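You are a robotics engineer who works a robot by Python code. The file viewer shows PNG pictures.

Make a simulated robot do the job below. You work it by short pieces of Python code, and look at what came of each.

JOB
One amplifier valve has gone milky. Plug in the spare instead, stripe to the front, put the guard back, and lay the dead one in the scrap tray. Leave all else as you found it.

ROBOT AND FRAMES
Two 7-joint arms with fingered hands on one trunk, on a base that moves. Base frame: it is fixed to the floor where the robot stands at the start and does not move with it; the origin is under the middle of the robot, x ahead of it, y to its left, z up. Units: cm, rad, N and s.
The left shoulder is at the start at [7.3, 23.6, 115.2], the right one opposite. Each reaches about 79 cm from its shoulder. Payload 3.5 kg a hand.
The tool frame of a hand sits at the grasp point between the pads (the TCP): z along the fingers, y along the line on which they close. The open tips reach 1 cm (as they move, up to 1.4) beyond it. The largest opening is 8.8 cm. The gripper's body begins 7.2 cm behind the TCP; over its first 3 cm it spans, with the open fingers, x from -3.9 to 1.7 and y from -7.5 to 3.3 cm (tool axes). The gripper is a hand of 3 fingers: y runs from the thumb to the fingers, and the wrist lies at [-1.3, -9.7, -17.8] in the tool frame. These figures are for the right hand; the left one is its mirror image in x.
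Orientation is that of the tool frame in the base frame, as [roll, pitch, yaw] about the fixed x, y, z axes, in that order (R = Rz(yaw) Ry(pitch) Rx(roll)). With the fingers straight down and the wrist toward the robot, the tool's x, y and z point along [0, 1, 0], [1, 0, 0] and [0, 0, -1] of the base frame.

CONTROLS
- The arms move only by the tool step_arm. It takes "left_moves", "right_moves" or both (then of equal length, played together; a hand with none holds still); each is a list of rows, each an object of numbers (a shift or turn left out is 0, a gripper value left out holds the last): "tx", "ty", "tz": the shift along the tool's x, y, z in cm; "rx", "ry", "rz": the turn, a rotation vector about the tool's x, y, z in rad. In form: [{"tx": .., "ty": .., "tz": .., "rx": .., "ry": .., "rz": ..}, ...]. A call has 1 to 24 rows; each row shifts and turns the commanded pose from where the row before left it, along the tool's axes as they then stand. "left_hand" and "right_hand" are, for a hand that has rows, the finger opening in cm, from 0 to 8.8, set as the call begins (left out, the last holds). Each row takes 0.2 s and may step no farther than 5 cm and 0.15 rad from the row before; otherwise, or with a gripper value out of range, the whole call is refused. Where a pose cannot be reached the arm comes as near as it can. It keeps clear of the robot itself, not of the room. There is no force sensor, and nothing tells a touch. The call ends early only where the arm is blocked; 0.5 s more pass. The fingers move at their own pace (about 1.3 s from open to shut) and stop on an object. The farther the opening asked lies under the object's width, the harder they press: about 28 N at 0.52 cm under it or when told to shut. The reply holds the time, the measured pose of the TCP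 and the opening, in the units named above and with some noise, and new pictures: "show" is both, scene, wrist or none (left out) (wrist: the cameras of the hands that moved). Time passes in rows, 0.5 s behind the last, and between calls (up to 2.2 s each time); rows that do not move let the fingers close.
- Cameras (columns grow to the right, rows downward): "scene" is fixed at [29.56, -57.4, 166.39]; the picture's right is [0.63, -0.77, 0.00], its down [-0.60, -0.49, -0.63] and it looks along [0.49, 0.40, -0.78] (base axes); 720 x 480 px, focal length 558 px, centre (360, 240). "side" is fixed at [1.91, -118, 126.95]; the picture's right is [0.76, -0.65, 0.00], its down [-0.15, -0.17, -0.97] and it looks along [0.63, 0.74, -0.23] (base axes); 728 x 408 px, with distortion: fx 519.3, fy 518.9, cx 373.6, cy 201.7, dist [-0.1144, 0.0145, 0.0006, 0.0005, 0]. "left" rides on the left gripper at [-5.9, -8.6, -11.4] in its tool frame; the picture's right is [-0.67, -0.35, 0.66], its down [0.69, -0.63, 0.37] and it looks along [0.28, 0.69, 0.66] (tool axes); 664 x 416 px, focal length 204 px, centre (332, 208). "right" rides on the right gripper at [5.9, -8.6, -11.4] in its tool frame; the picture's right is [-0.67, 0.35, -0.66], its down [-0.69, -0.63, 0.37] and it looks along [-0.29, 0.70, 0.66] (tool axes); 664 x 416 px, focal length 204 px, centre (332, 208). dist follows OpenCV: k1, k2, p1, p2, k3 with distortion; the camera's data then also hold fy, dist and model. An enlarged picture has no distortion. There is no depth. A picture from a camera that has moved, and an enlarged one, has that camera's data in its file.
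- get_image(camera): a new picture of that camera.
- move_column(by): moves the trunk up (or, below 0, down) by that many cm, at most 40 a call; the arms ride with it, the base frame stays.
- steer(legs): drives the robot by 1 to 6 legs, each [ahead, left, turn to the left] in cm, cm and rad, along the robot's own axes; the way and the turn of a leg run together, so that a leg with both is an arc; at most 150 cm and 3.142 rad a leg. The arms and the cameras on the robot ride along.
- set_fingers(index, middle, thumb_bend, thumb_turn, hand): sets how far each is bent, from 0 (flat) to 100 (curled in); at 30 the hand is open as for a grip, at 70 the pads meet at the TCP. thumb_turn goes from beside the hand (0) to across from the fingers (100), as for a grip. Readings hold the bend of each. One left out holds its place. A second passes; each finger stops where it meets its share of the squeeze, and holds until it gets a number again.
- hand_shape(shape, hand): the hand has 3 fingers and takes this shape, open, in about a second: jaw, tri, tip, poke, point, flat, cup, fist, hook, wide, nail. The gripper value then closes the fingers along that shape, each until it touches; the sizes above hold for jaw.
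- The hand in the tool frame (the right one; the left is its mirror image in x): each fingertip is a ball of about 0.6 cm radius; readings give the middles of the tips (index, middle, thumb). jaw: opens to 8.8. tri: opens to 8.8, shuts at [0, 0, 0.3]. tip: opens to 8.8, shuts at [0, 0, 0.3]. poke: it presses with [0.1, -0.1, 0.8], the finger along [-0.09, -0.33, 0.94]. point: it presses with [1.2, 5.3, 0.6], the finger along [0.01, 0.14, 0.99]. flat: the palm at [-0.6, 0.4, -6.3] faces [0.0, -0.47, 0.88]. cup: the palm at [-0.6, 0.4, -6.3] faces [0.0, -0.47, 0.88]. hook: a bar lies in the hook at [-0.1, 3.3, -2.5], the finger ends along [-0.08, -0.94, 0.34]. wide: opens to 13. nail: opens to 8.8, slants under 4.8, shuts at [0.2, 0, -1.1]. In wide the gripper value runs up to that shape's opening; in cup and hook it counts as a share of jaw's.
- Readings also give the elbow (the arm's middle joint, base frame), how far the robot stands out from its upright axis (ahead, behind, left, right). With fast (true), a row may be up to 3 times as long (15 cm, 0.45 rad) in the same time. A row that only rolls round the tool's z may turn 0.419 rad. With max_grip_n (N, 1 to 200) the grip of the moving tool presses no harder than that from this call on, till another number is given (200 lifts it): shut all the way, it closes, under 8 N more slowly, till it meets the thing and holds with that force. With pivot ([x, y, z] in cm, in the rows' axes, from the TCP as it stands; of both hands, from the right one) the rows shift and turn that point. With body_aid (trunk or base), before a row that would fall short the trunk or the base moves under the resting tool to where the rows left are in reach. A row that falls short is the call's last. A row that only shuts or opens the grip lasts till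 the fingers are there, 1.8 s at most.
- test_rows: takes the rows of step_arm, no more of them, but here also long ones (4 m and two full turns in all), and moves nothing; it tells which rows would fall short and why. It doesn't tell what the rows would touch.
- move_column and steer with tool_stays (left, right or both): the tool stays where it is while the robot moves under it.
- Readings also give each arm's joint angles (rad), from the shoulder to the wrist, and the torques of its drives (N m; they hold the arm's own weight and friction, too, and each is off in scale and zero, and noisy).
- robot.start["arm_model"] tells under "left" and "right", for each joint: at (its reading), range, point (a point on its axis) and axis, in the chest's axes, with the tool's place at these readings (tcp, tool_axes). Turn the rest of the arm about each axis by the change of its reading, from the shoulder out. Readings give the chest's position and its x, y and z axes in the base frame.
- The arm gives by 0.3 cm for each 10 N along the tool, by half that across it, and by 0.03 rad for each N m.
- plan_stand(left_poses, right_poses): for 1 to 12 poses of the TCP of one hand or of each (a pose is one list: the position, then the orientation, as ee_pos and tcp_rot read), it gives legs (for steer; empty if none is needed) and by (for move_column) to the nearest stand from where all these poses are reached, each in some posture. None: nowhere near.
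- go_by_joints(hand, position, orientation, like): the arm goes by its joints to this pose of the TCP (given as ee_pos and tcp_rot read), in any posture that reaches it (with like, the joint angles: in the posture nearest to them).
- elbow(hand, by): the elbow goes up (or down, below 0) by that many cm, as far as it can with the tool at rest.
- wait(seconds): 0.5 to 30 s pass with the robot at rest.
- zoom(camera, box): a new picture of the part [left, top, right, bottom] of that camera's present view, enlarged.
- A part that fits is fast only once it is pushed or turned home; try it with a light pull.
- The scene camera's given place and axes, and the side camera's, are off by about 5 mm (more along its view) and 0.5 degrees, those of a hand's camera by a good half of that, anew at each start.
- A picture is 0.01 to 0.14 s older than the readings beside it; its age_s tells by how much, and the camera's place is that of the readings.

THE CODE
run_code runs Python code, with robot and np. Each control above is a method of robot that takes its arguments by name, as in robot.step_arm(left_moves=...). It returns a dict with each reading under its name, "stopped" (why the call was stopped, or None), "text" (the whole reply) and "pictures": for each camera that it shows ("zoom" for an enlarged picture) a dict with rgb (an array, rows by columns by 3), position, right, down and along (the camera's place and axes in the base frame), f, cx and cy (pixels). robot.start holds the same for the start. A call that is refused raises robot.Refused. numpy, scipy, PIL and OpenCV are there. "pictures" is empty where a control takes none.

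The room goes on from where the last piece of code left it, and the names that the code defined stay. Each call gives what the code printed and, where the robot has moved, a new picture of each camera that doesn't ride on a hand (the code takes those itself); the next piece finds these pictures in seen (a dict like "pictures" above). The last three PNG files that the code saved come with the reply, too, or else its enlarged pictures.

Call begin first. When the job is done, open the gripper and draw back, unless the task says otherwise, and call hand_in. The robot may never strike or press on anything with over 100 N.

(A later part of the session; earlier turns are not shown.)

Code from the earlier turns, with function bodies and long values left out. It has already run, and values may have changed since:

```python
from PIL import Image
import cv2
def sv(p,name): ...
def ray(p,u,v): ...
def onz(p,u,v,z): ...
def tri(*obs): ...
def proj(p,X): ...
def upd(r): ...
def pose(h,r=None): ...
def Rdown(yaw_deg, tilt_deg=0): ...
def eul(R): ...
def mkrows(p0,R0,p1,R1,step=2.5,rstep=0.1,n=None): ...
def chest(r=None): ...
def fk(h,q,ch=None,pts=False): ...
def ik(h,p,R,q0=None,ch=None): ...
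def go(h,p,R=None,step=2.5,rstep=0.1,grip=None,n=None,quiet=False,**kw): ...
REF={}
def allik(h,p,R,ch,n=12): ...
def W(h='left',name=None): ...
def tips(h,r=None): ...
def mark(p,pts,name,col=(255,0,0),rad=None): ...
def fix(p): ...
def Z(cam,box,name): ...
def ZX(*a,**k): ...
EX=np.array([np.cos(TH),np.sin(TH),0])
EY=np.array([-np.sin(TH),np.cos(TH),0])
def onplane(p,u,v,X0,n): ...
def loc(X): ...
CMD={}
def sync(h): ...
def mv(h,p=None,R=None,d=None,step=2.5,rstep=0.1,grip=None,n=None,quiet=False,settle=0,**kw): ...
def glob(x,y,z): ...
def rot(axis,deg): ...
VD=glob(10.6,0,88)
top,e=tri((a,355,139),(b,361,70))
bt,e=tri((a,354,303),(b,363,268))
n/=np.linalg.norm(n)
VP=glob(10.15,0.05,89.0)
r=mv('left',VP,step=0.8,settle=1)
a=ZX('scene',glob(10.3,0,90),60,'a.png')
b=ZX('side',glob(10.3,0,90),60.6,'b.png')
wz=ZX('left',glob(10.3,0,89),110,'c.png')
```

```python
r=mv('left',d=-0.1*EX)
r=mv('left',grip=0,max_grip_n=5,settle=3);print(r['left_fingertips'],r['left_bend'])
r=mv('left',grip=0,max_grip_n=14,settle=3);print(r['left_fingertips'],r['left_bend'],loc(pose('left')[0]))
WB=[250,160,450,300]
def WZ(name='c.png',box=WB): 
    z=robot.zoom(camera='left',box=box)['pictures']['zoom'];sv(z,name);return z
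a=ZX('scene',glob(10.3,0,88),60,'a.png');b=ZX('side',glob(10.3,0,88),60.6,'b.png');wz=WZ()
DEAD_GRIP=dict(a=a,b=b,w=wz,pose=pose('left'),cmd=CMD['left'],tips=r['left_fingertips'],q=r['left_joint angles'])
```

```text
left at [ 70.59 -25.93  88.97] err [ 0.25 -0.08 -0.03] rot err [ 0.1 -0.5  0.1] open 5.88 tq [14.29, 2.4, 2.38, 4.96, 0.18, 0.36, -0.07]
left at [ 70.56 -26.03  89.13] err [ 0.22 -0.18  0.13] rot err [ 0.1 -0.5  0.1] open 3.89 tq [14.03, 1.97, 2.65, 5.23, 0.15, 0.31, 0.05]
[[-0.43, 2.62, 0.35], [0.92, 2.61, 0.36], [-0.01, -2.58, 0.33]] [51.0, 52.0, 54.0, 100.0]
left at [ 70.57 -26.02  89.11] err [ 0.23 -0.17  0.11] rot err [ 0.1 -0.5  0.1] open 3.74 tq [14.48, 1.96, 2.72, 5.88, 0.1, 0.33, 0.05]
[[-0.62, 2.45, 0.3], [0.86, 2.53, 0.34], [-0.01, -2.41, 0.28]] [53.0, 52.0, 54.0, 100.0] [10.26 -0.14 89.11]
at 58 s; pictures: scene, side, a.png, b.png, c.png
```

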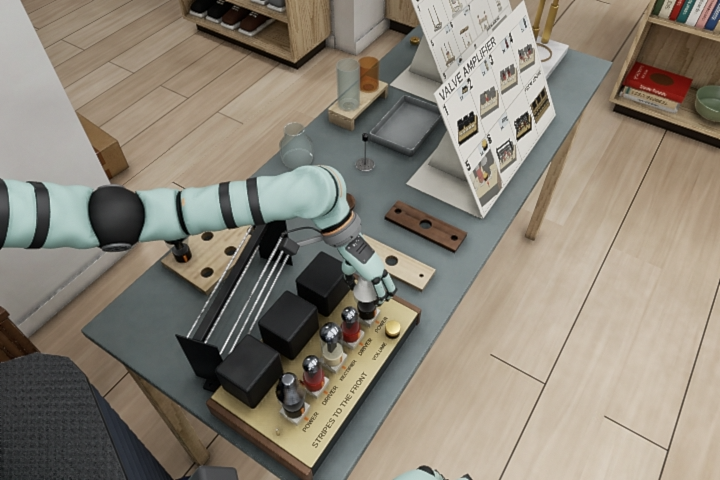

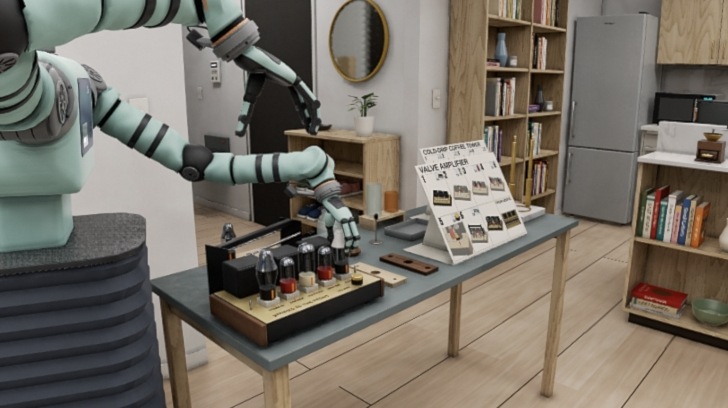

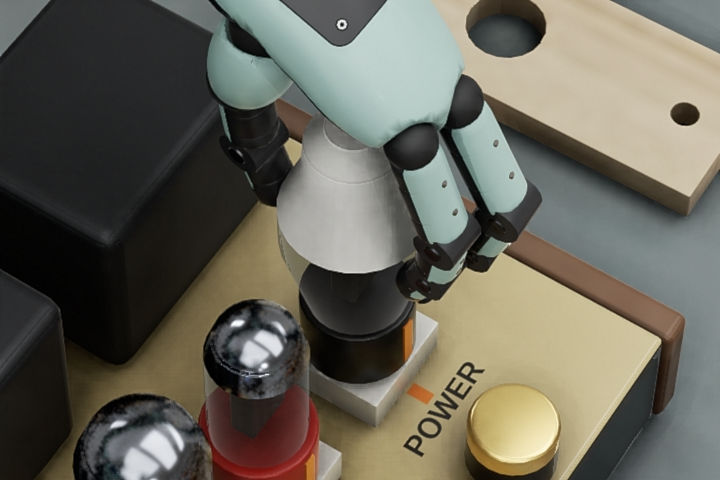

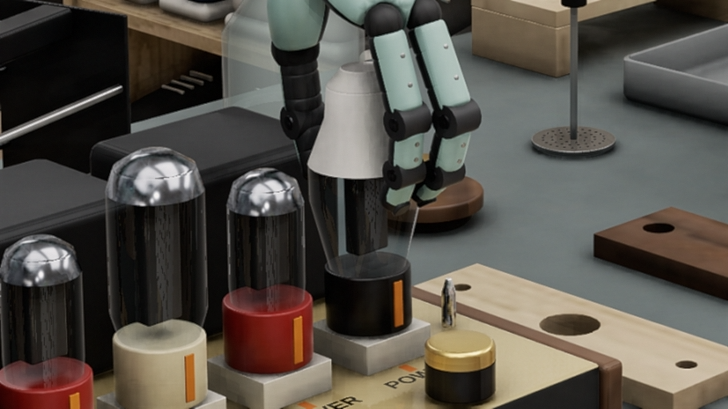

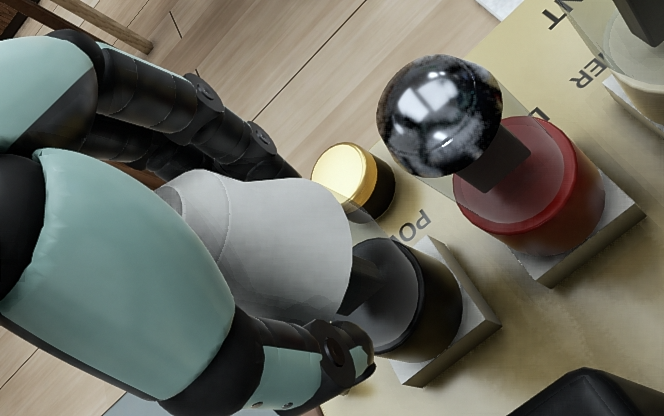

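```python
for i in range(4):
    r=mv('left',d=[0,0,0.25],step=0.13);print('  ',r['left_fingertips'])
a=ZX('scene',glob(10.3,0,88),60,'a.png');b=ZX('side',glob(10.3,0,88),60.6,'b.png');wz=WZ()
```

```text
left at [ 70.51 -25.86  89.14] err [ 0.17 -0.01 -0.11] rot err [ 0.1 -0.5  0. ] open 3.59 tq [16.51, 2.97, 3.39, 7.07, 0.65, 0.66, 0.04]
   [[-0.55, 2.48, 0.22], [1.05, 2.53, 0.39], [-0.02, -2.39, 0.3]]
left at [ 70.53 -26.02  89.08] err [ 0.19 -0.17 -0.42] rot err [ 0.2 -0.4  0. ] open 3.44 tq [20.05, 2.11, 4.17, 7.94, 0.84, 1.08, 0.07]
   [[-0.55, 2.48, 0.22], [1.05, 2.53, 0.39], [-0.02, -2.39, 0.3]]
left at [ 70.5  -25.99  89.47] err [ 0.16 -0.14 -0.28] rot err [ 0.1 -0.5  0.1] open 3.41 tq [20.36, 2.13, 4.79, 8.26, 0.98, 1.11, 0.03]
   [[-0.55, 2.48, 0.22], [1.05, 2.53, 0.39], [-0.12, -2.43, 0.35]]
left at [ 70.42 -26.03  90.07] err [ 0.08 -0.18  0.07] rot err [-0.2 -0.5  0.1] open 3.6 tq [12.83, 2.87, 2.23, 4.77, 0.03, 0.1, -0.02]
   [[-0.55, 2.48, 0.22], [0.91, 2.48, 0.35], [0.01, -2.55, 0.37]]
at 62 s; pictures: scene, side, a.png, b.png, c.png
```

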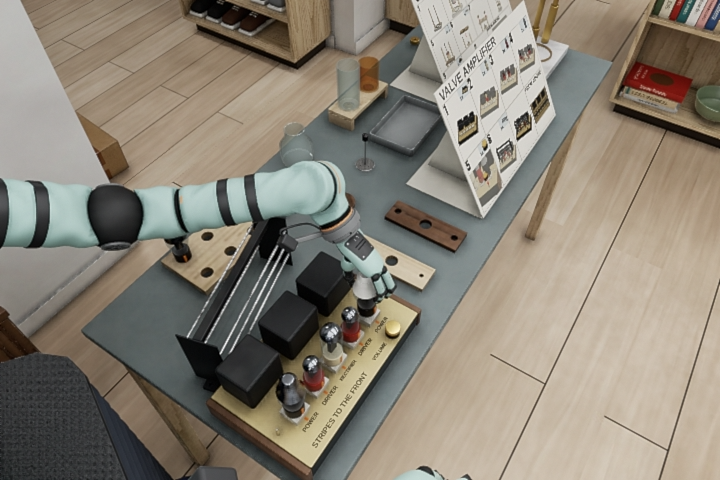

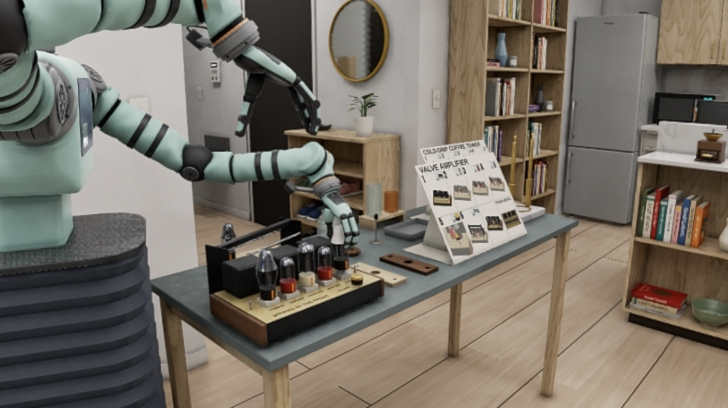

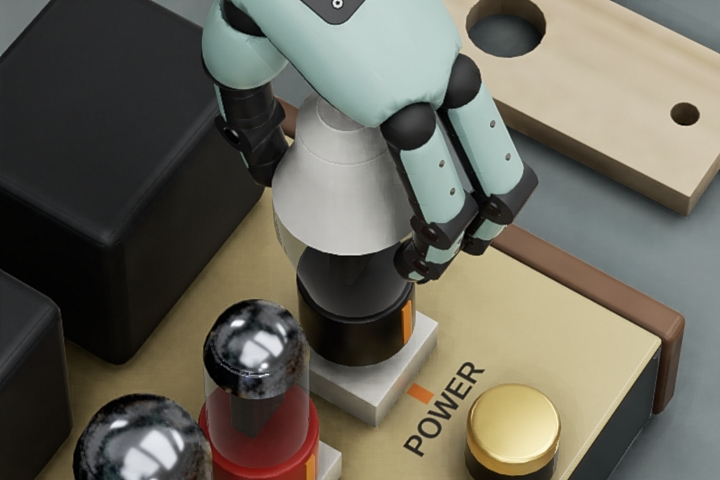

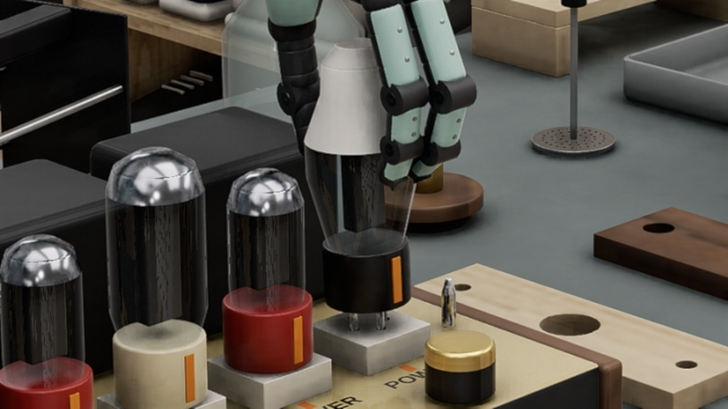

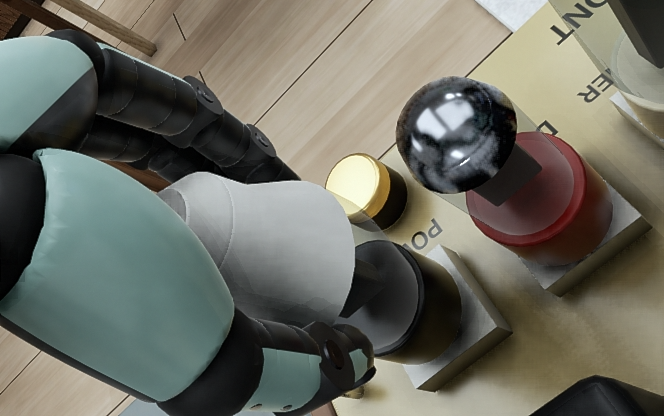

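```python
SK=glob(10.3,-0.1,83.0)
def views(tag=None):
    a=ZX('scene',SK+[0,0,3],60,'a.png');b=ZX('side',SK+[0,0,3],60.6,'b.png');wz=WZ(box=[320,220,432,290])
    return dict(a=a,b=b,w=wz,pose=pose('left'),cmd=CMD['left'])
D10=views()
r=mv('left',d=[0,0,0.7],step=0.2)
D17=views()
def crop(p,X,half,scale=3):
    u,v=proj(p,X);im=Image.fromarray(p['rgb'].astype(np.uint8)).crop((int(u-half),int(v-half),int(u+half),int(v+half)))
    return im.resize((2*half*scale,2*half*scale),Image.BICUBIC)
def hcat(ims,name):
    Wd=sum(i.width for i in ims);H=max(i.height for i in ims);o=Image.new('RGB',(Wd,H));x=0
    for i in ims:o.paste(i,(x,0));x+=i.width
    o.save(name)
hcat([crop(D10['b'],SK+[0,0,1],70),crop(D17['b'],SK+[0,0,1],70)],'b.png')
```

```text
left at [ 70.52 -25.99  90.68] err [ 0.18 -0.14 -0.02] rot err [ 0.  -0.5  0.1] open 3.59 tq [15.54, 1.91, 2.94, 5.04, 0.22, 0.44, -0.01]
at 64 s; pictures: scene, side, a.png, c.png, b.png
```

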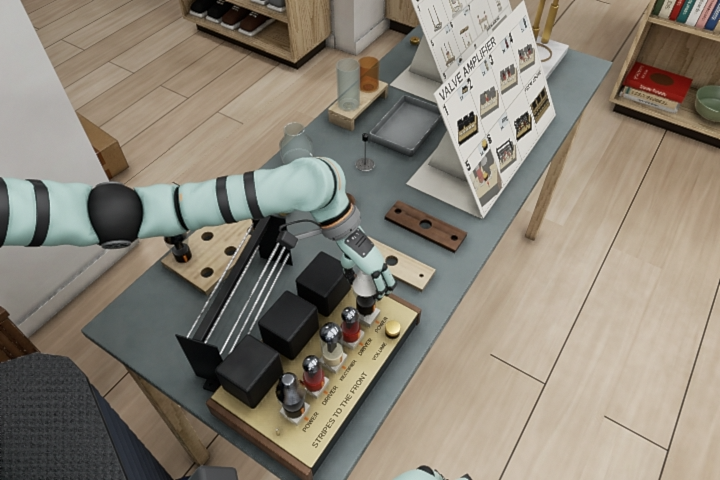

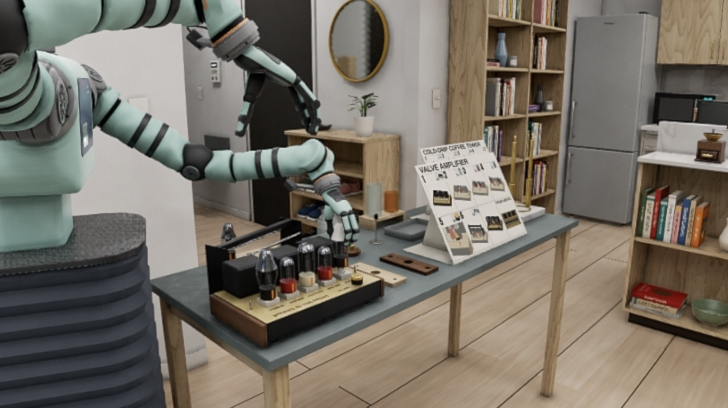

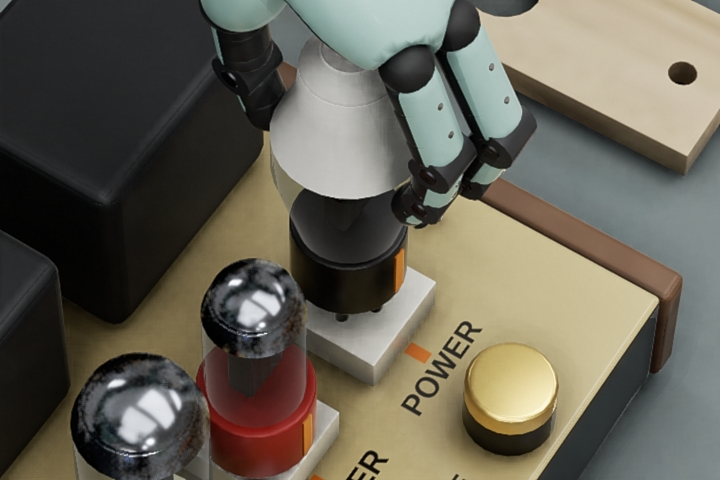

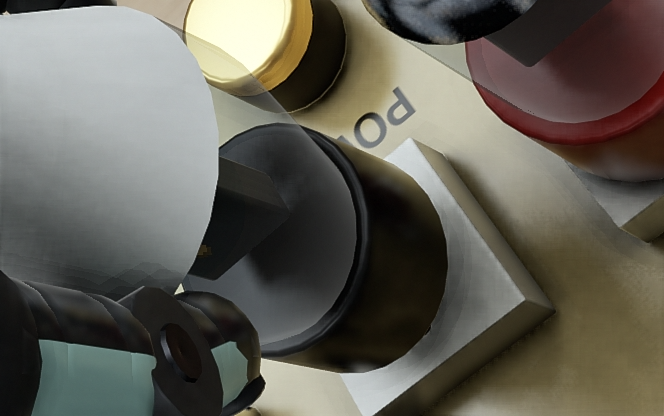

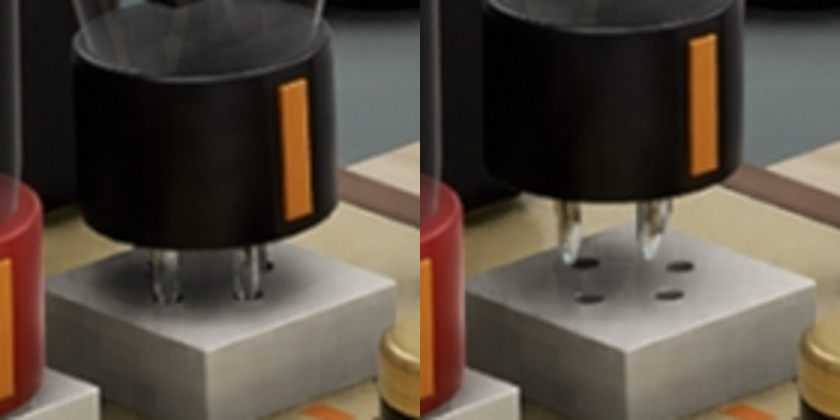

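```python
r=mv('left',d=[0,0,2],step=0.5)
r=mv('left',glob(10.05,0.05,103),step=1.3);print(r['left_fingertips'])
E0=views()
REF['sock']=E0
hcat([crop(E0['a'],SK,75),crop(E0['b'],SK,75)],'a.png')
wz=ZX('left',SK,55,'b.png');REF['sock_w']=wz
rk=ZX('scene',glob(10,35,78.3),70,'c.png')
```

```text
left at [ 70.39 -26.09  92.73] err [ 0.05 -0.24  0.03] rot err [ 0.  -0.5  0.1] open 3.6 tq [14.42, 2.54, 2.82, 5.39, 0.26, 0.26, 0.05]
left at [ 70.46 -26.01 103.15] err [ 0.12 -0.16  0.15] rot err [ 0.  -0.5  0.1] open 3.6 tq [15.63, 2.51, 2.95, 4.52, 0.24, 0.48, 0.01]
[[-0.63, 2.47, 0.27], [0.83, 2.52, 0.35], [-0.07, -2.45, 0.25]]
at 67 s; pictures: scene, side, a.png, b.png, c.png
```

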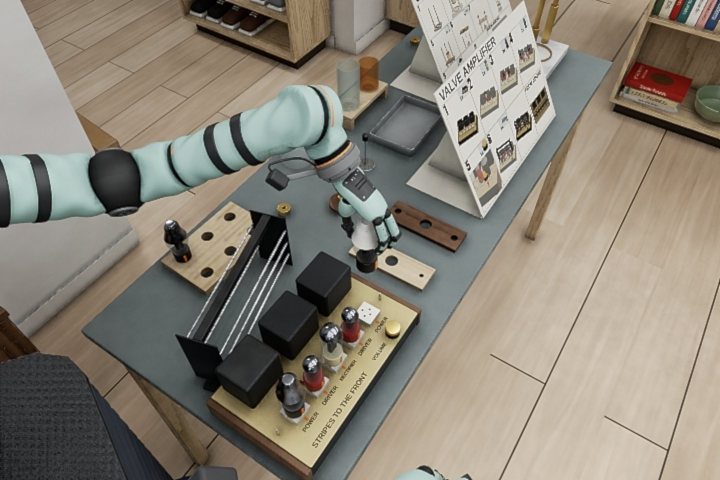

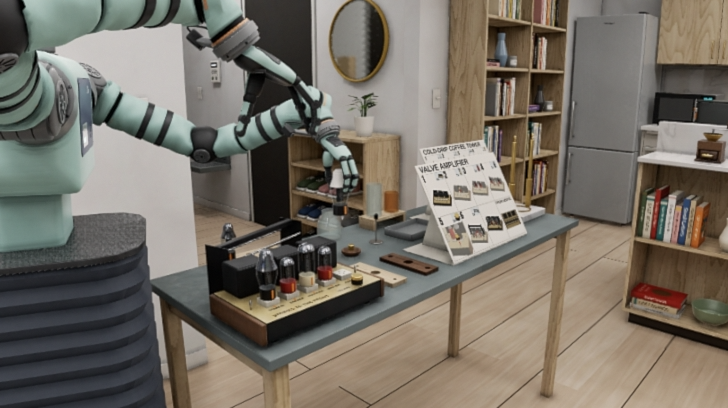

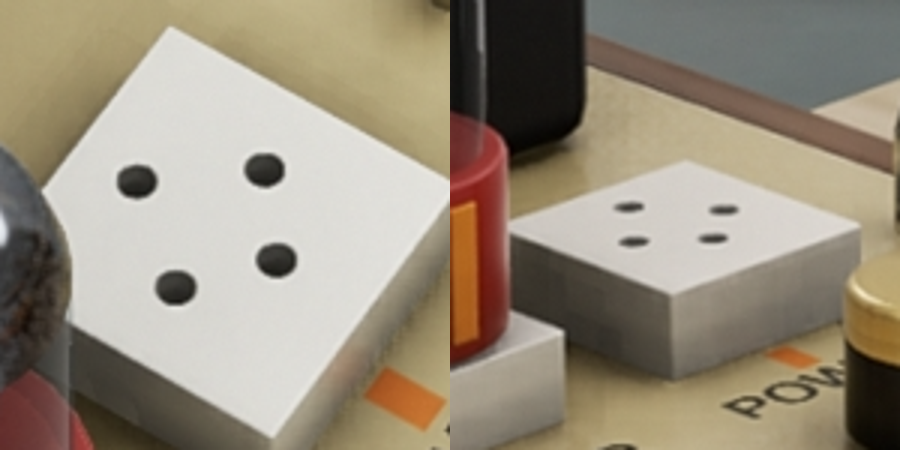

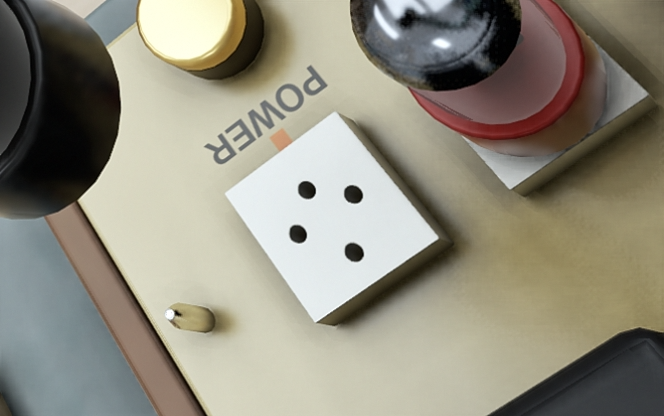

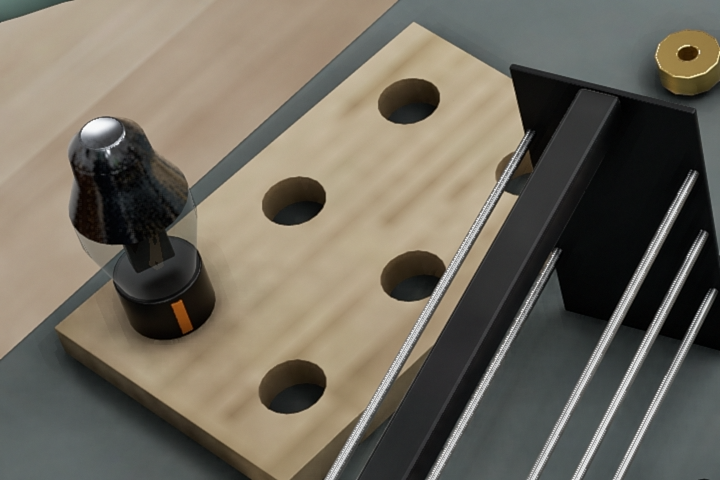

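```python
def uncrop(p,X,half,scale,u,v):
    cu,cv=proj(p,X);return int(cu-half)+(u+0.5)/scale-0.5,int(cv-half)+(v+0.5)/scale-0.5
HS=[uncrop(E0['a'],SK,75,3,*uv) for uv in [(175,288),(276,260),(137,181),(264,169)]]
HD=[uncrop(E0['b'],SK,75,3,u-450,v) for u,v in [(634,241),(713,238),(629,206),(724,209)]]
HW=[(353,194),(307,189),(354,252),(298,234)]
for s,d,w_ in zip(HS,HD,HW):
    print(loc(onz(E0['a'],*s,83.0)),loc(onz(E0['b'],*d,83.0)),loc(onz(wz,*w_,83.0)),loc(tri((E0['a'],*s),(E0['b'],*d),(wz,*w_))[0]))
for uv in [(293,386),(413,276),(294,201),(408,101)]: print('hole',loc(onz(rk,*uv,78.2)))
r=mv('left',glob(16,38,103),step=2,settle=1);print(r['left_fingertips'],r['left_elbow'],r['left_joint angles'])
w=W('left','a.png');wz=ZX('left',glob(12,36,78.3),80,'b.png')
```

```text
[ 9.46e+00 -3.00e-02  8.30e+01] [ 9.61e+00 -1.00e-02  8.30e+01] [ 9.71e+00 -8.00e-02  8.30e+01] [ 9.600e+00 -4.000e-02  8.299e+01]
[10.25 -0.68 83.  ] [10.39 -0.68 83.  ] [10.49 -0.74 83.  ] [10.37 -0.7  83.  ]
[10.26  0.93 83.  ] [10.43  0.97 83.  ] [10.51  0.88 83.  ] [10.39  0.92 83.  ]
[ 1.105e+01 -3.000e-02  8.300e+01] [ 1.121e+01 -1.000e-02  8.300e+01] [ 1.13e+01 -8.00e-02  8.30e+01] [ 1.119e+01 -4.000e-02  8.300e+01]
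hole [ 3.38 32.4  78.2 ]
hole [ 9.84 32.14 78.2 ]
hole [10.1  38.62 78.2 ]
hole [16.58 38.38 78.2 ]
left at [ 72.15  12.43 102.99] err [-0.14 -0.08 -0.01] rot err [-0.1 -0.5  0.1] open 3.6 tq [10.72, 10.26, 4.68, 4.25, 0.29, 0.42, 0.01]
[[-0.52, 2.5, 0.34], [0.83, 2.52, 0.35], [-0.07, -2.45, 0.25]] [45.41, 27.28, 111.72] [0.572, 0.934, 0.038, 1.347, 2.169, -2.058, -0.363]
at 72 s; pictures: scene, side, a.png, b.png
```

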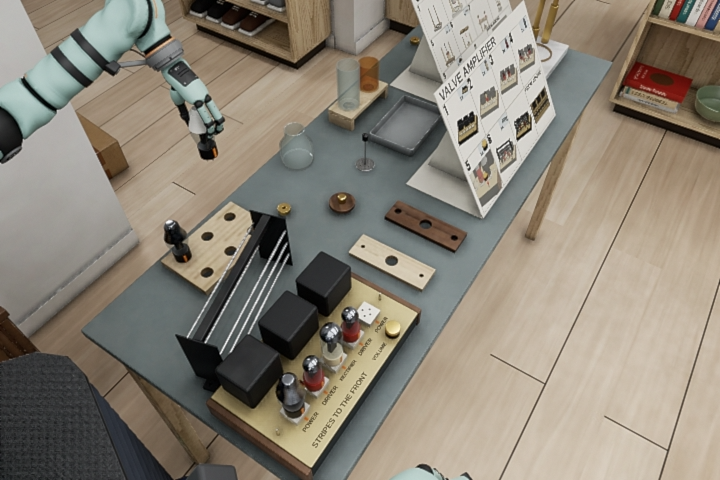

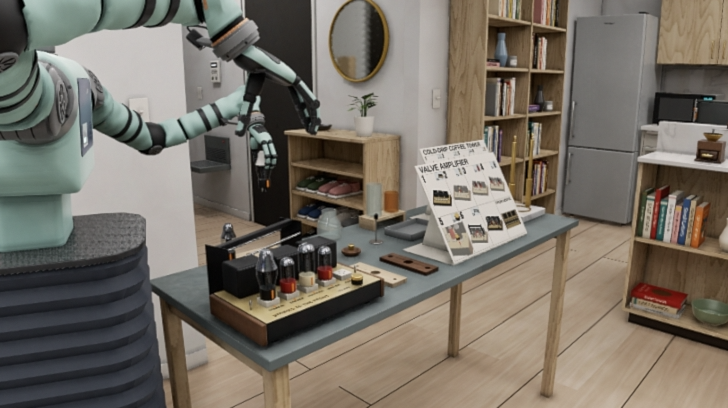

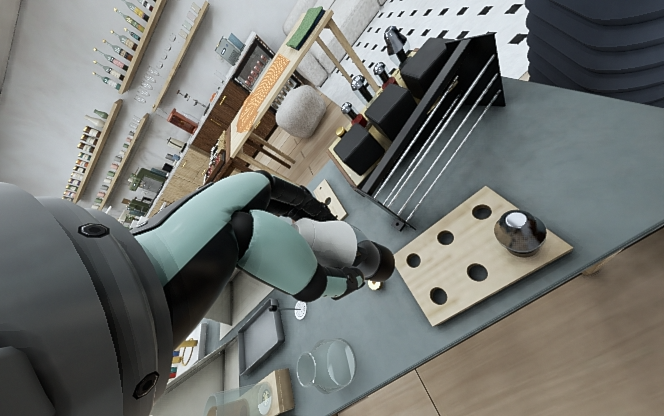

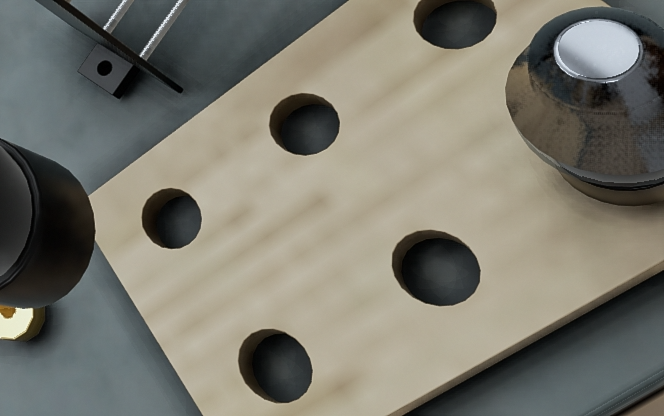

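```python
for a_,b_ in [((275,366),(408,101)),((436,268),(294,201)),((304,124),(413,276))]:
    X,e=tri((wz,*a_),(rk,*b_));print(loc(X),e)
X,e=tri((wz,597,48),(rk,103,133),(REF['spare_sd'],351,82));print('spare top',loc(X),e)
print('dia',np.linalg.norm(onz(wz,239,366,78.2)-onz(wz,312,366,78.2)))
HOLE=tri((wz,275,366),(rk,408,101))[0]
r=mv('left',[HOLE[0],HOLE[1],87.3],step=1.5,settle=1);print(r['left_fingertips'],r['left_elbow'])
a=ZX('scene',HOLE+[0,0,2],60,'a.png');b=ZX('side',HOLE+[0,0,3],60.6,'b.png');wz=WZ(box=[320,220,432,290])
```

```text
[17.34 39.03 77.27] [0.23, 0.23]
[10.74 39.31 77.2 ] [0.15, 0.15]
[10.42 32.66 77.35] [0.17, 0.17]
spare top [ 4.06 39.45 88.2 ] [0.2, 0.33, 0.29]
dia 2.533674020661458
left at [73.47 13.54 87.21] err [-0.05 -0.14 -0.09] rot err [-0.1 -0.5  0.1] open 3.62 tq [10.47, 9.38, 2.83, 5.36, 0.31, 0.35, 0.07]
[[-0.51, 2.4, 0.31], [0.83, 2.52, 0.35], [-0.04, -2.54, 0.28]] [44.73, 22.24, 106.26]
at 74 s; pictures: scene, side, a.png, b.png, c.png
```

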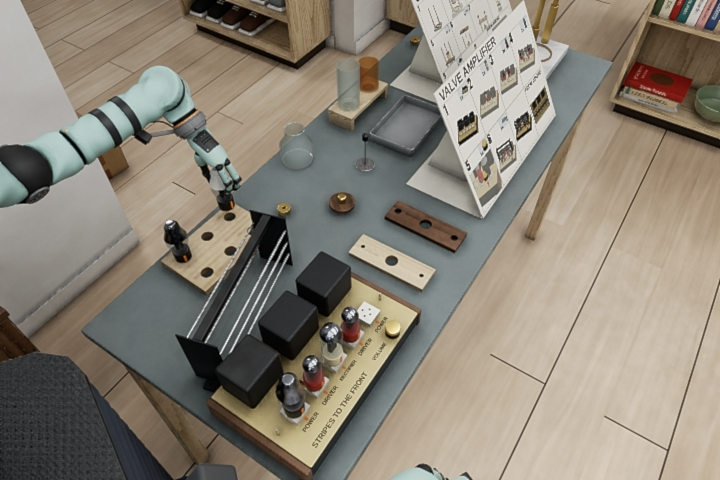

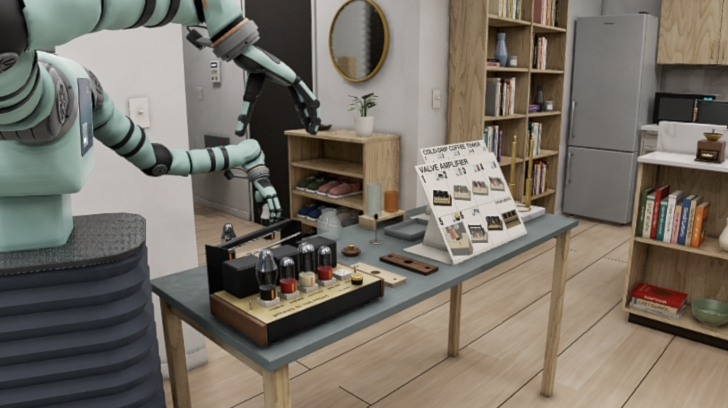

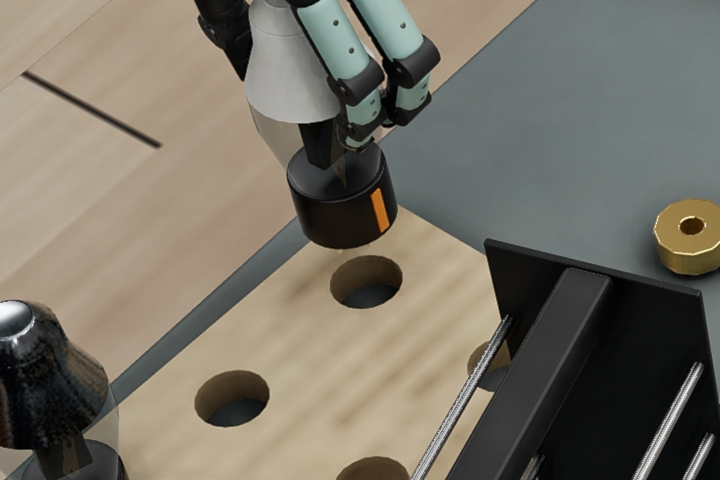

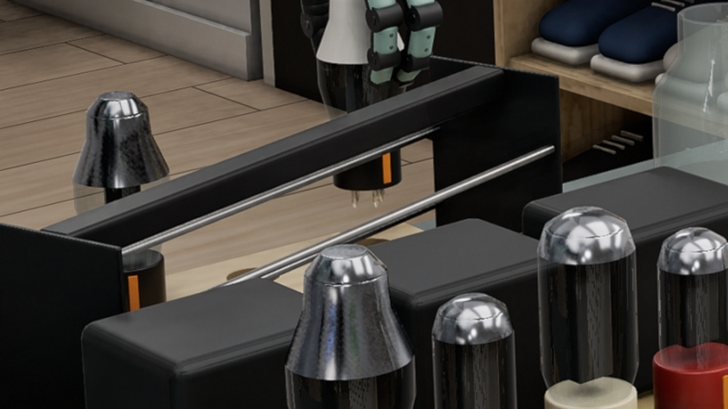

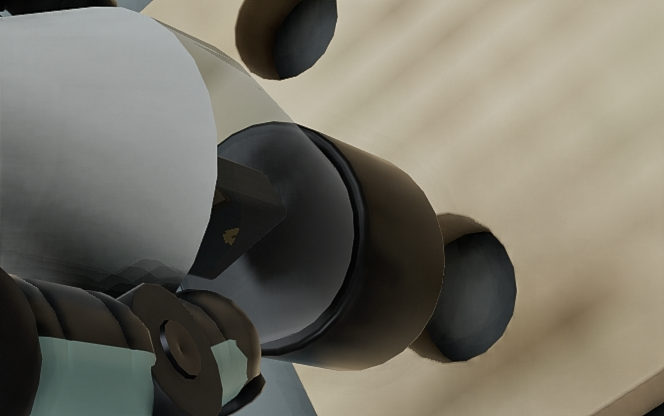

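```python
w_hi=w
wz2=WZ('a.png',box=[340,170,540,330])
im=Image.fromarray(w_hi['rgb'].astype(np.uint8)).crop((390,180,550,320)).resize((960,840),Image.BICUBIC);im.save('b.png')
print(pose('left'))
```

```text
(array([73.47, 13.54, 87.21]), array([[ 0.99424914,  0.10677496,  0.00823102],
       [ 0.10679253, -0.99427983, -0.00172347],
       [ 0.00799991,  0.00259257, -0.99996464]]))
at 74 s; pictures: a.png, b.png
```

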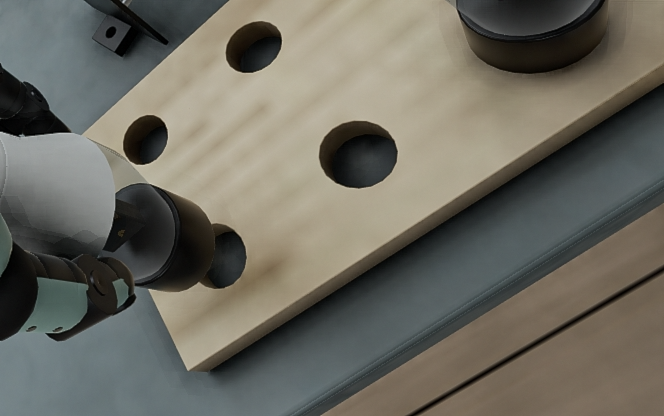

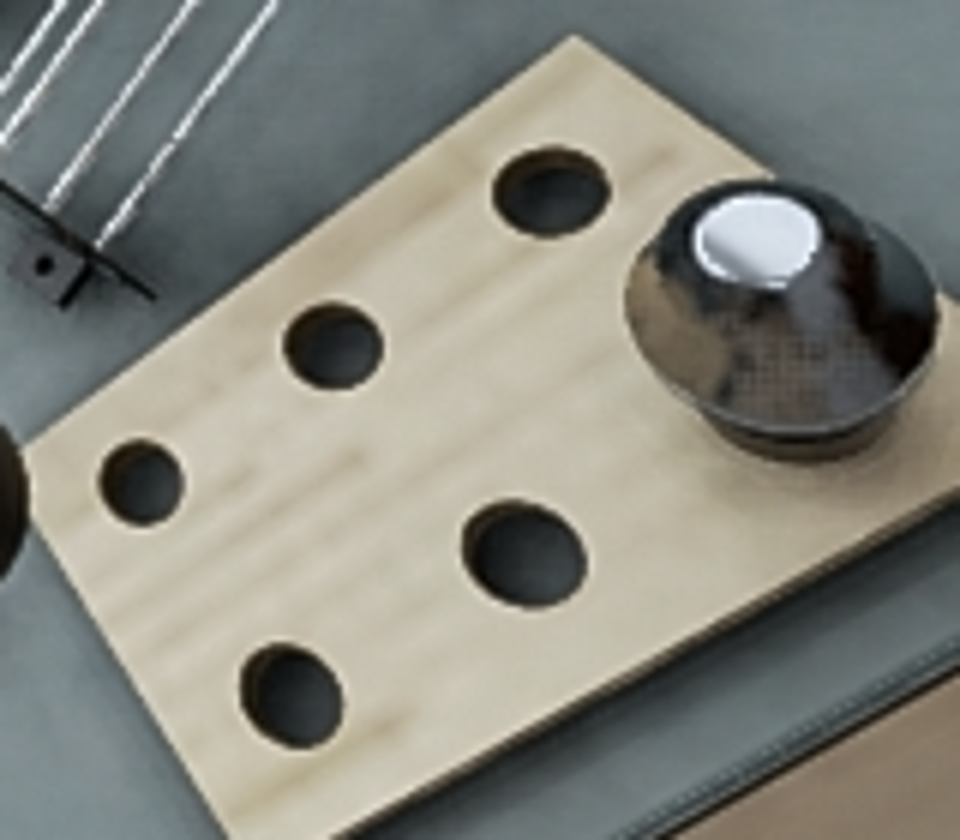

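```python
f=lambda u,v:(390+(u+.5)/6-.5,180+(v+.5)/6-.5)
zs=[]
for a_,b_ in [((333,346),(253.5,46.5)),((141,482),(145.5,139.5)),((524,553),(358,154))]:
    X,e=tri((w_hi,*f(*a_)),(wz2,*b_));print(loc(X),e,'hole spacing check');zs.append(X)
print(np.linalg.norm(zs[0]-zs[1]),np.linalg.norm(zs[0]-zs[2]))
zr=np.mean([x[2] for x in zs])
H1=onz(w_hi,*f(291,695),zr);H2=onz(wz2,218,256,zr);print('hole',loc(H1),loc(H2),loc(zs[1]+zs[2]-zs[0]))
print('tcp',loc(pose('left')[0]))
# valve base centre in the tool frame as gripped in the socket
p0,R0=DEAD_GRIP['pose'];vb=R0.T@(glob(10.5,-0.08,83.0)-p0);print(vb)
def circ(c,rad,R=np.eye(3),n=40): return [np.array(c)+R@[rad*np.cos(t),rad*np.sin(t),0] for t in np.linspace(0,2*np.pi,n)]
def draw(p,curves,name,cols=[(255,0,0),(0,255,0),(0,128,255),(255,255,0)]):
    im=np.ascontiguousarray(p['rgb']).astype(np.uint8).copy()
    for i,cv in enumerate(curves):
        pts=np.array([proj(p,X) for X in cv]);cv2.polylines(im,[np.round(pts*16).astype(np.int32)],False,cols[i%len(cols)],1,cv2.LINE_AA,4)
    if name: Image.fromarray(im).save(name)
    return Image.fromarray(im)
p1,R1=pose('left');c=p1+R1@vb;print('valve base',loc(c))
draw(wz,[circ(c,1.68),circ(c+[0,0,2.4],1.68),circ(H1,1.25)],'a.png')
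c0=glob(10.5,-0.08,83.0)
draw(DEAD_GRIP['w'],[circ(c0,1.68),circ(c0+[0,0,2.4],1.68),circ(c0+[0,0,6.55],2.2)],'b.png')
```

```text
[10.51 32.56 77.55] [0.05, 0.05] hole spacing check
[17.2  32.16 77.37] [0.04, 0.04] hole spacing check
[10.8  39.22 77.54] [0.03, 0.03] hole spacing check
6.699141736073358 6.662634614024696
hole [17.51 38.88 77.49] [17.39 38.94 77.49] [17.48 38.82 77.36]
tcp [17.28 38.9  87.21]
[ 0.19003153 -0.05920876  6.11175197]
valve base [17.52 38.94 81.1 ]
at 74 s; pictures: a.png, b.png
```

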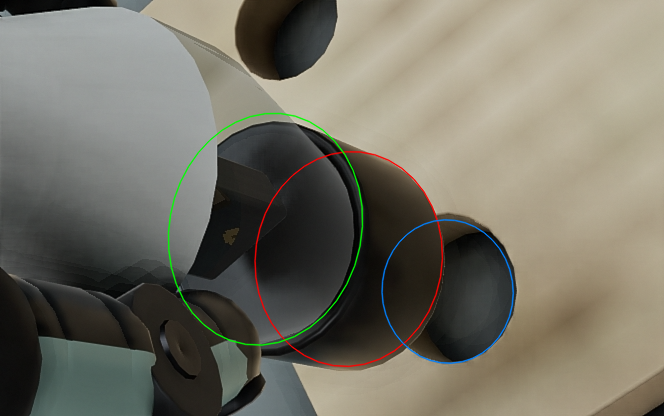

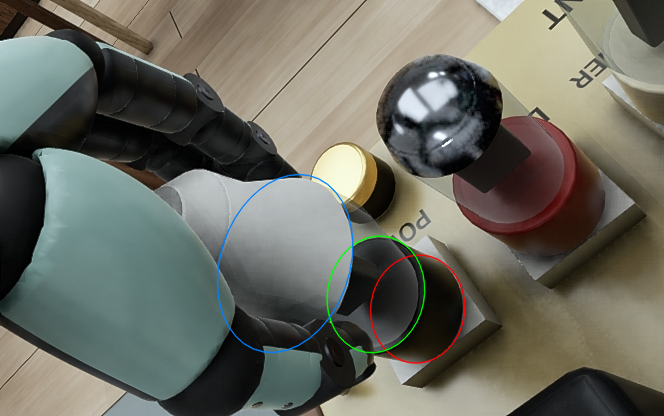

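```python
r=mv('left',d=-0.1*EX+[0,0,-2.0],step=0.5)
r=mv('left',d=[0,0,-0.8],step=0.3)
r=mv('left',d=[0,0,-0.4],step=0.2)
r=mv('left',d=[0,0,-0.25],step=0.13)
a=ZX('scene',HOLE+[0,0,2],60,'a.png');b=ZX('side',HOLE+[0,0,3],60.6,'b.png');wz=WZ(box=[320,220,432,290])
```

```text
left at [73.47 13.55 85.42] err [ 0.05 -0.12  0.12] rot err [-0.1 -0.5  0.1] open 3.62 tq [11.09, 8.98, 2.7, 5.37, 0.39, 0.34, 0.0]
left at [73.53 13.56 84.42] err [ 0.11 -0.11 -0.08] rot err [-0.1 -0.5  0.1] open 3.55 tq [10.97, 8.62, 2.77, 4.41, 0.34, 0.26, -0.02]
left at [73.52 13.54 84.15] err [ 0.1  -0.13  0.05] rot err [-0.1 -0.5  0.1] open 3.55 tq [11.22, 7.97, 2.47, 4.93, 0.29, 0.36, 0.05]
left at [73.36 13.48 83.94] err [-0.06 -0.19  0.09] rot err [-0.1 -0.5  0.1] open 3.55 tq [10.37, 8.42, 2.66, 4.76, 0.21, 0.11, 0.01]
at 78 s; pictures: scene, side, a.png, b.png, c.png
```

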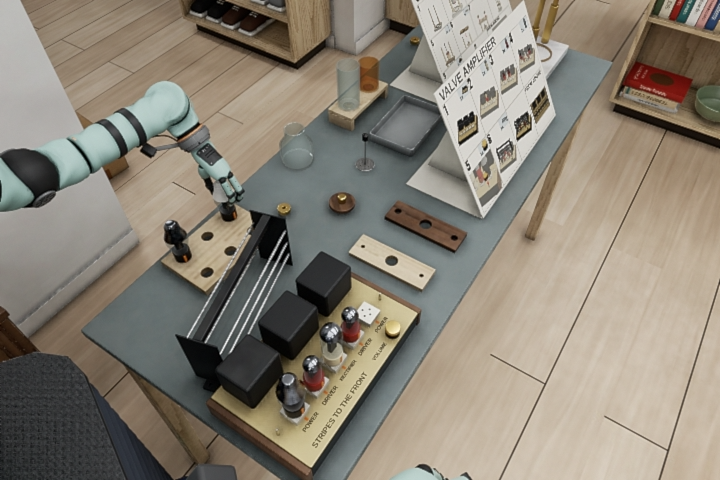

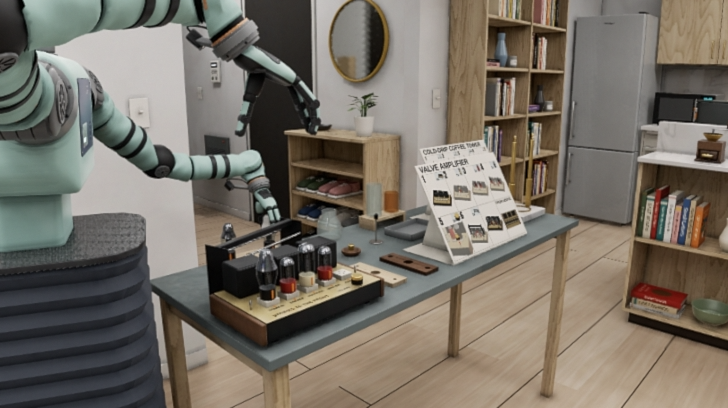

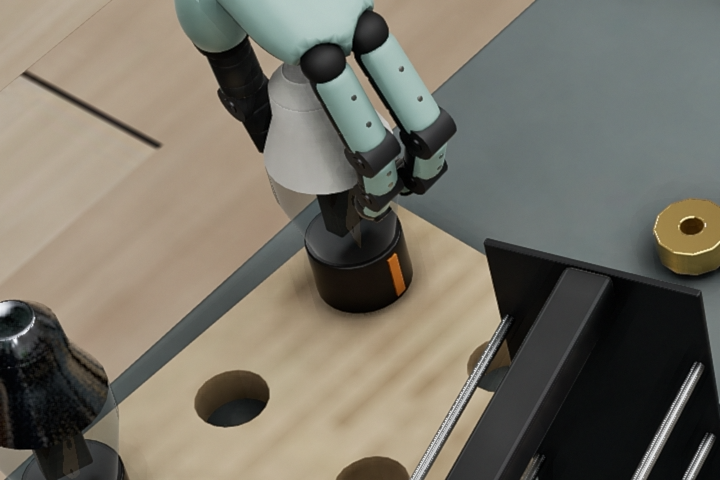

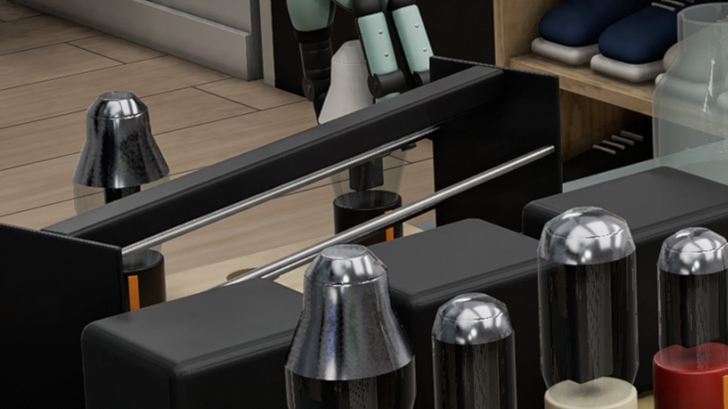

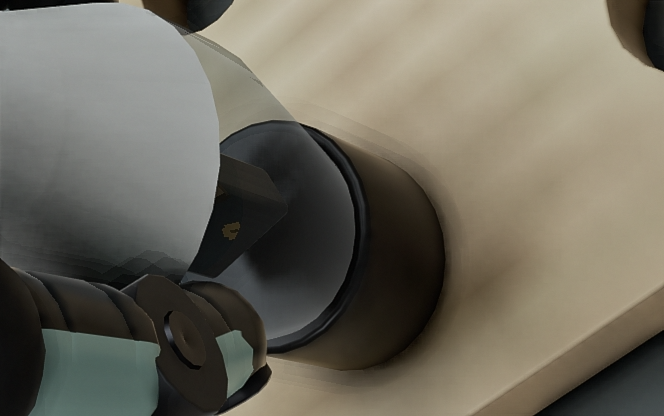

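```python
r=mv('left',d=[0,0,-0.15],step=0.15)
r=mv('left',d=[0,0,-0.15],step=0.15)
print(r['left_fingertips'])
wz=WZ(box=[320,220,432,290])
```

```text
left at [73.57 13.46 83.89] err [ 0.15 -0.21  0.19] rot err [ 0.  -0.5  0.1] open 3.55 tq [9.89, 8.2, 2.05, 3.78, -0.08, 0.24, -0.14]
left at [73.55 13.43 83.86] err [ 0.13 -0.24  0.31] rot err [ 0.  -0.5  0.1] open 3.55 tq [9.27, 8.11, 1.51, 3.45, -0.27, 0.2, -0.2]
[[-0.47, 2.52, 0.33], [0.83, 2.52, 0.35], [-0.03, -2.51, 0.25]]
at 80 s; pictures: scene, side, c.png
```

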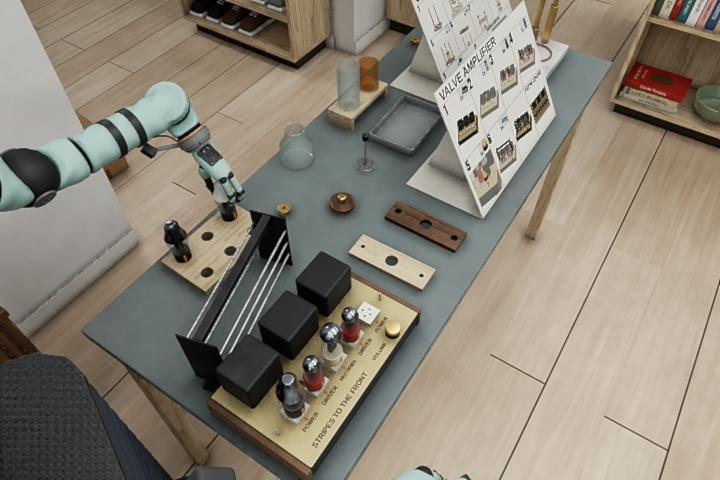

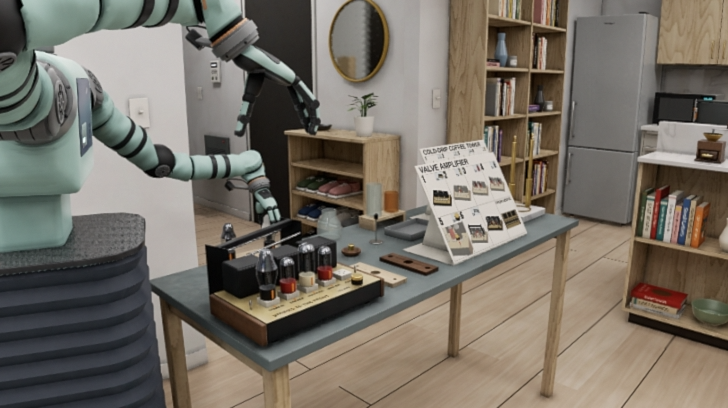

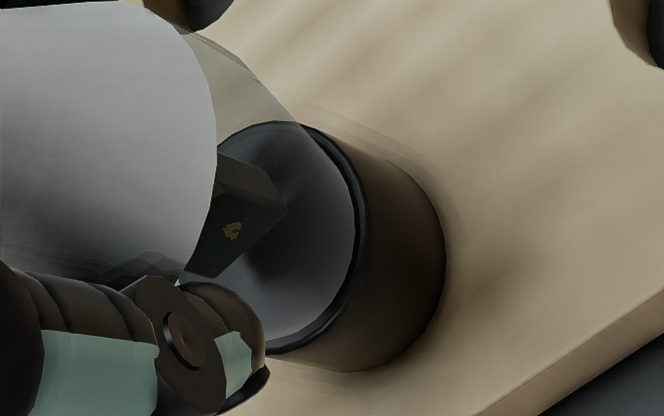

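```python
r=mv('left',d=[0,0,0.25],step=0.15)
DEAD_RACK=dict(cmd=CMD['left'],pose=pose('left'))
r=mv('left',grip=0,max_grip_n=4,settle=1)
r=mv('left',grip=6.2,settle=3)
r=mv('left',d=[0,0,8],step=1.0)
wA=W('left','c.png')
a=ZX('scene',glob(10,39,82),70,'a.png')
```

```text
left at [73.58 13.44 83.88] err [ 0.16 -0.23  0.08] rot err [ 0.  -0.5  0.1] open 3.55 tq [9.24, 8.11, 2.09, 4.46, 0.06, 0.15, -0.01]
left at [73.6  13.46 83.91] err [ 0.18 -0.21  0.11] rot err [-0.1 -0.5  0.1] open 3.72 tq [10.2, 9.13, 2.13, 4.39, 0.01, 0.18, -0.1]
left at [73.42 13.55 83.71] err [-0.   -0.12 -0.09] rot err [-0.1 -0.5  0.1] open 6.46 tq [10.63, 8.04, 2.83, 4.98, 0.26, 0.24, -0.07]
left at [73.33 13.64 91.78] err [-0.09 -0.03 -0.02] rot err [ 0.  -0.5  0.1] open 6.46 tq [10.73, 8.87, 3.37, 4.11, 0.33, 0.26, -0.05]
at 85 s; pictures: scene, side, c.png, a.png
```

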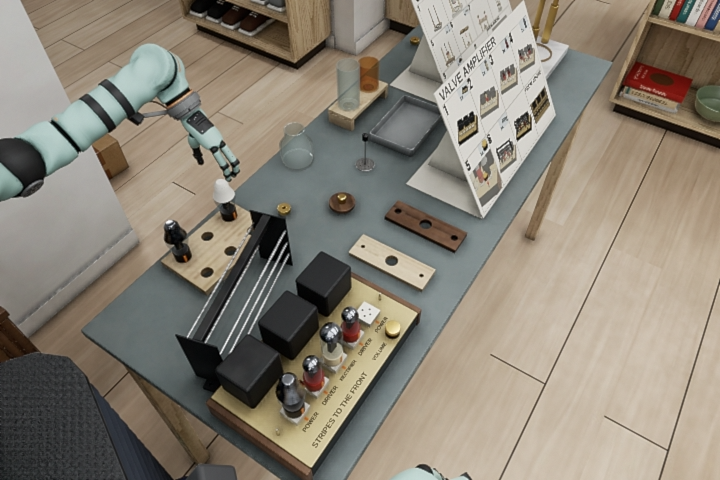

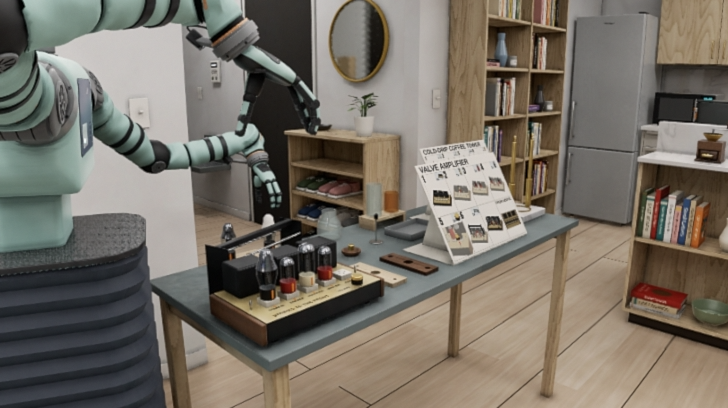

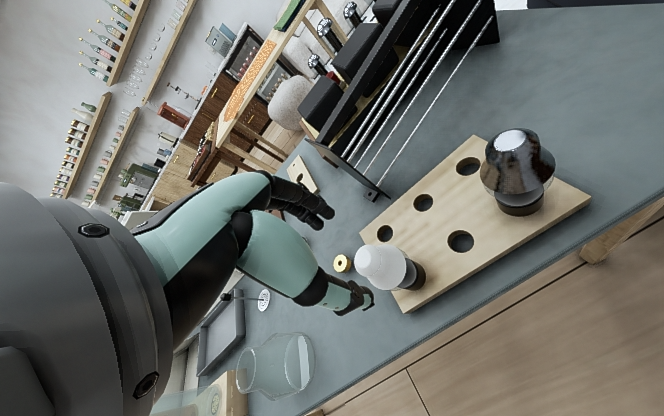

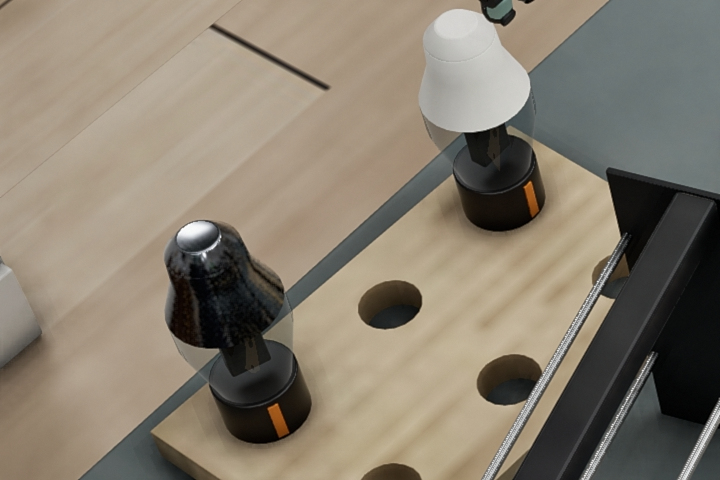

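```python
z=ZX('left',glob(4,39.5,85),55,'a.png',pic=wA)
Xs=onz(wA,510,140,88.2);print(loc(Xs))
RS=Rdown(-105.5)
r=mv('left',d=[0,0,3],step=1.5)
r=mv('left',[Xs[0],Xs[1],94.5],RS,step=1.5,grip=6.0)
r=mv('left',[Xs[0],Xs[1],90.3],RS,step=1.0,settle=1);print(r['left_joint angles'],r['left_elbow'])
z2_=ZX('left',[Xs[0],Xs[1],85],80,'b.png')
```

```text
[ 4.37 39.62 88.2 ]
left at [73.41 13.49 94.81] err [-0.01 -0.18  0.01] rot err [ 0.  -0.5  0.1] open 6.46 tq [10.65, 9.4, 3.44, 4.29, 0.32, 0.21, 0.08]
left at [60.47 12.75 94.43] err [-0.09 -0.16 -0.07] rot err [-0.  -0.4  0.2] open 6.23 tq [6.79, 9.32, 4.52, 3.46, 0.31, 0.22, -0.02]
left at [60.56 12.74 90.22] err [ 0.   -0.17 -0.08] rot err [-0.1 -0.3  0.2] open 6.23 tq [7.2, 8.53, 3.63, 4.32, 0.25, 0.23, 0.01]
[0.187, 0.775, 0.096, 1.588, 2.155, -2.129, -0.689] [36.41, 28.33, 104.21]
at 89 s; pictures: scene, side, a.png, b.png
```

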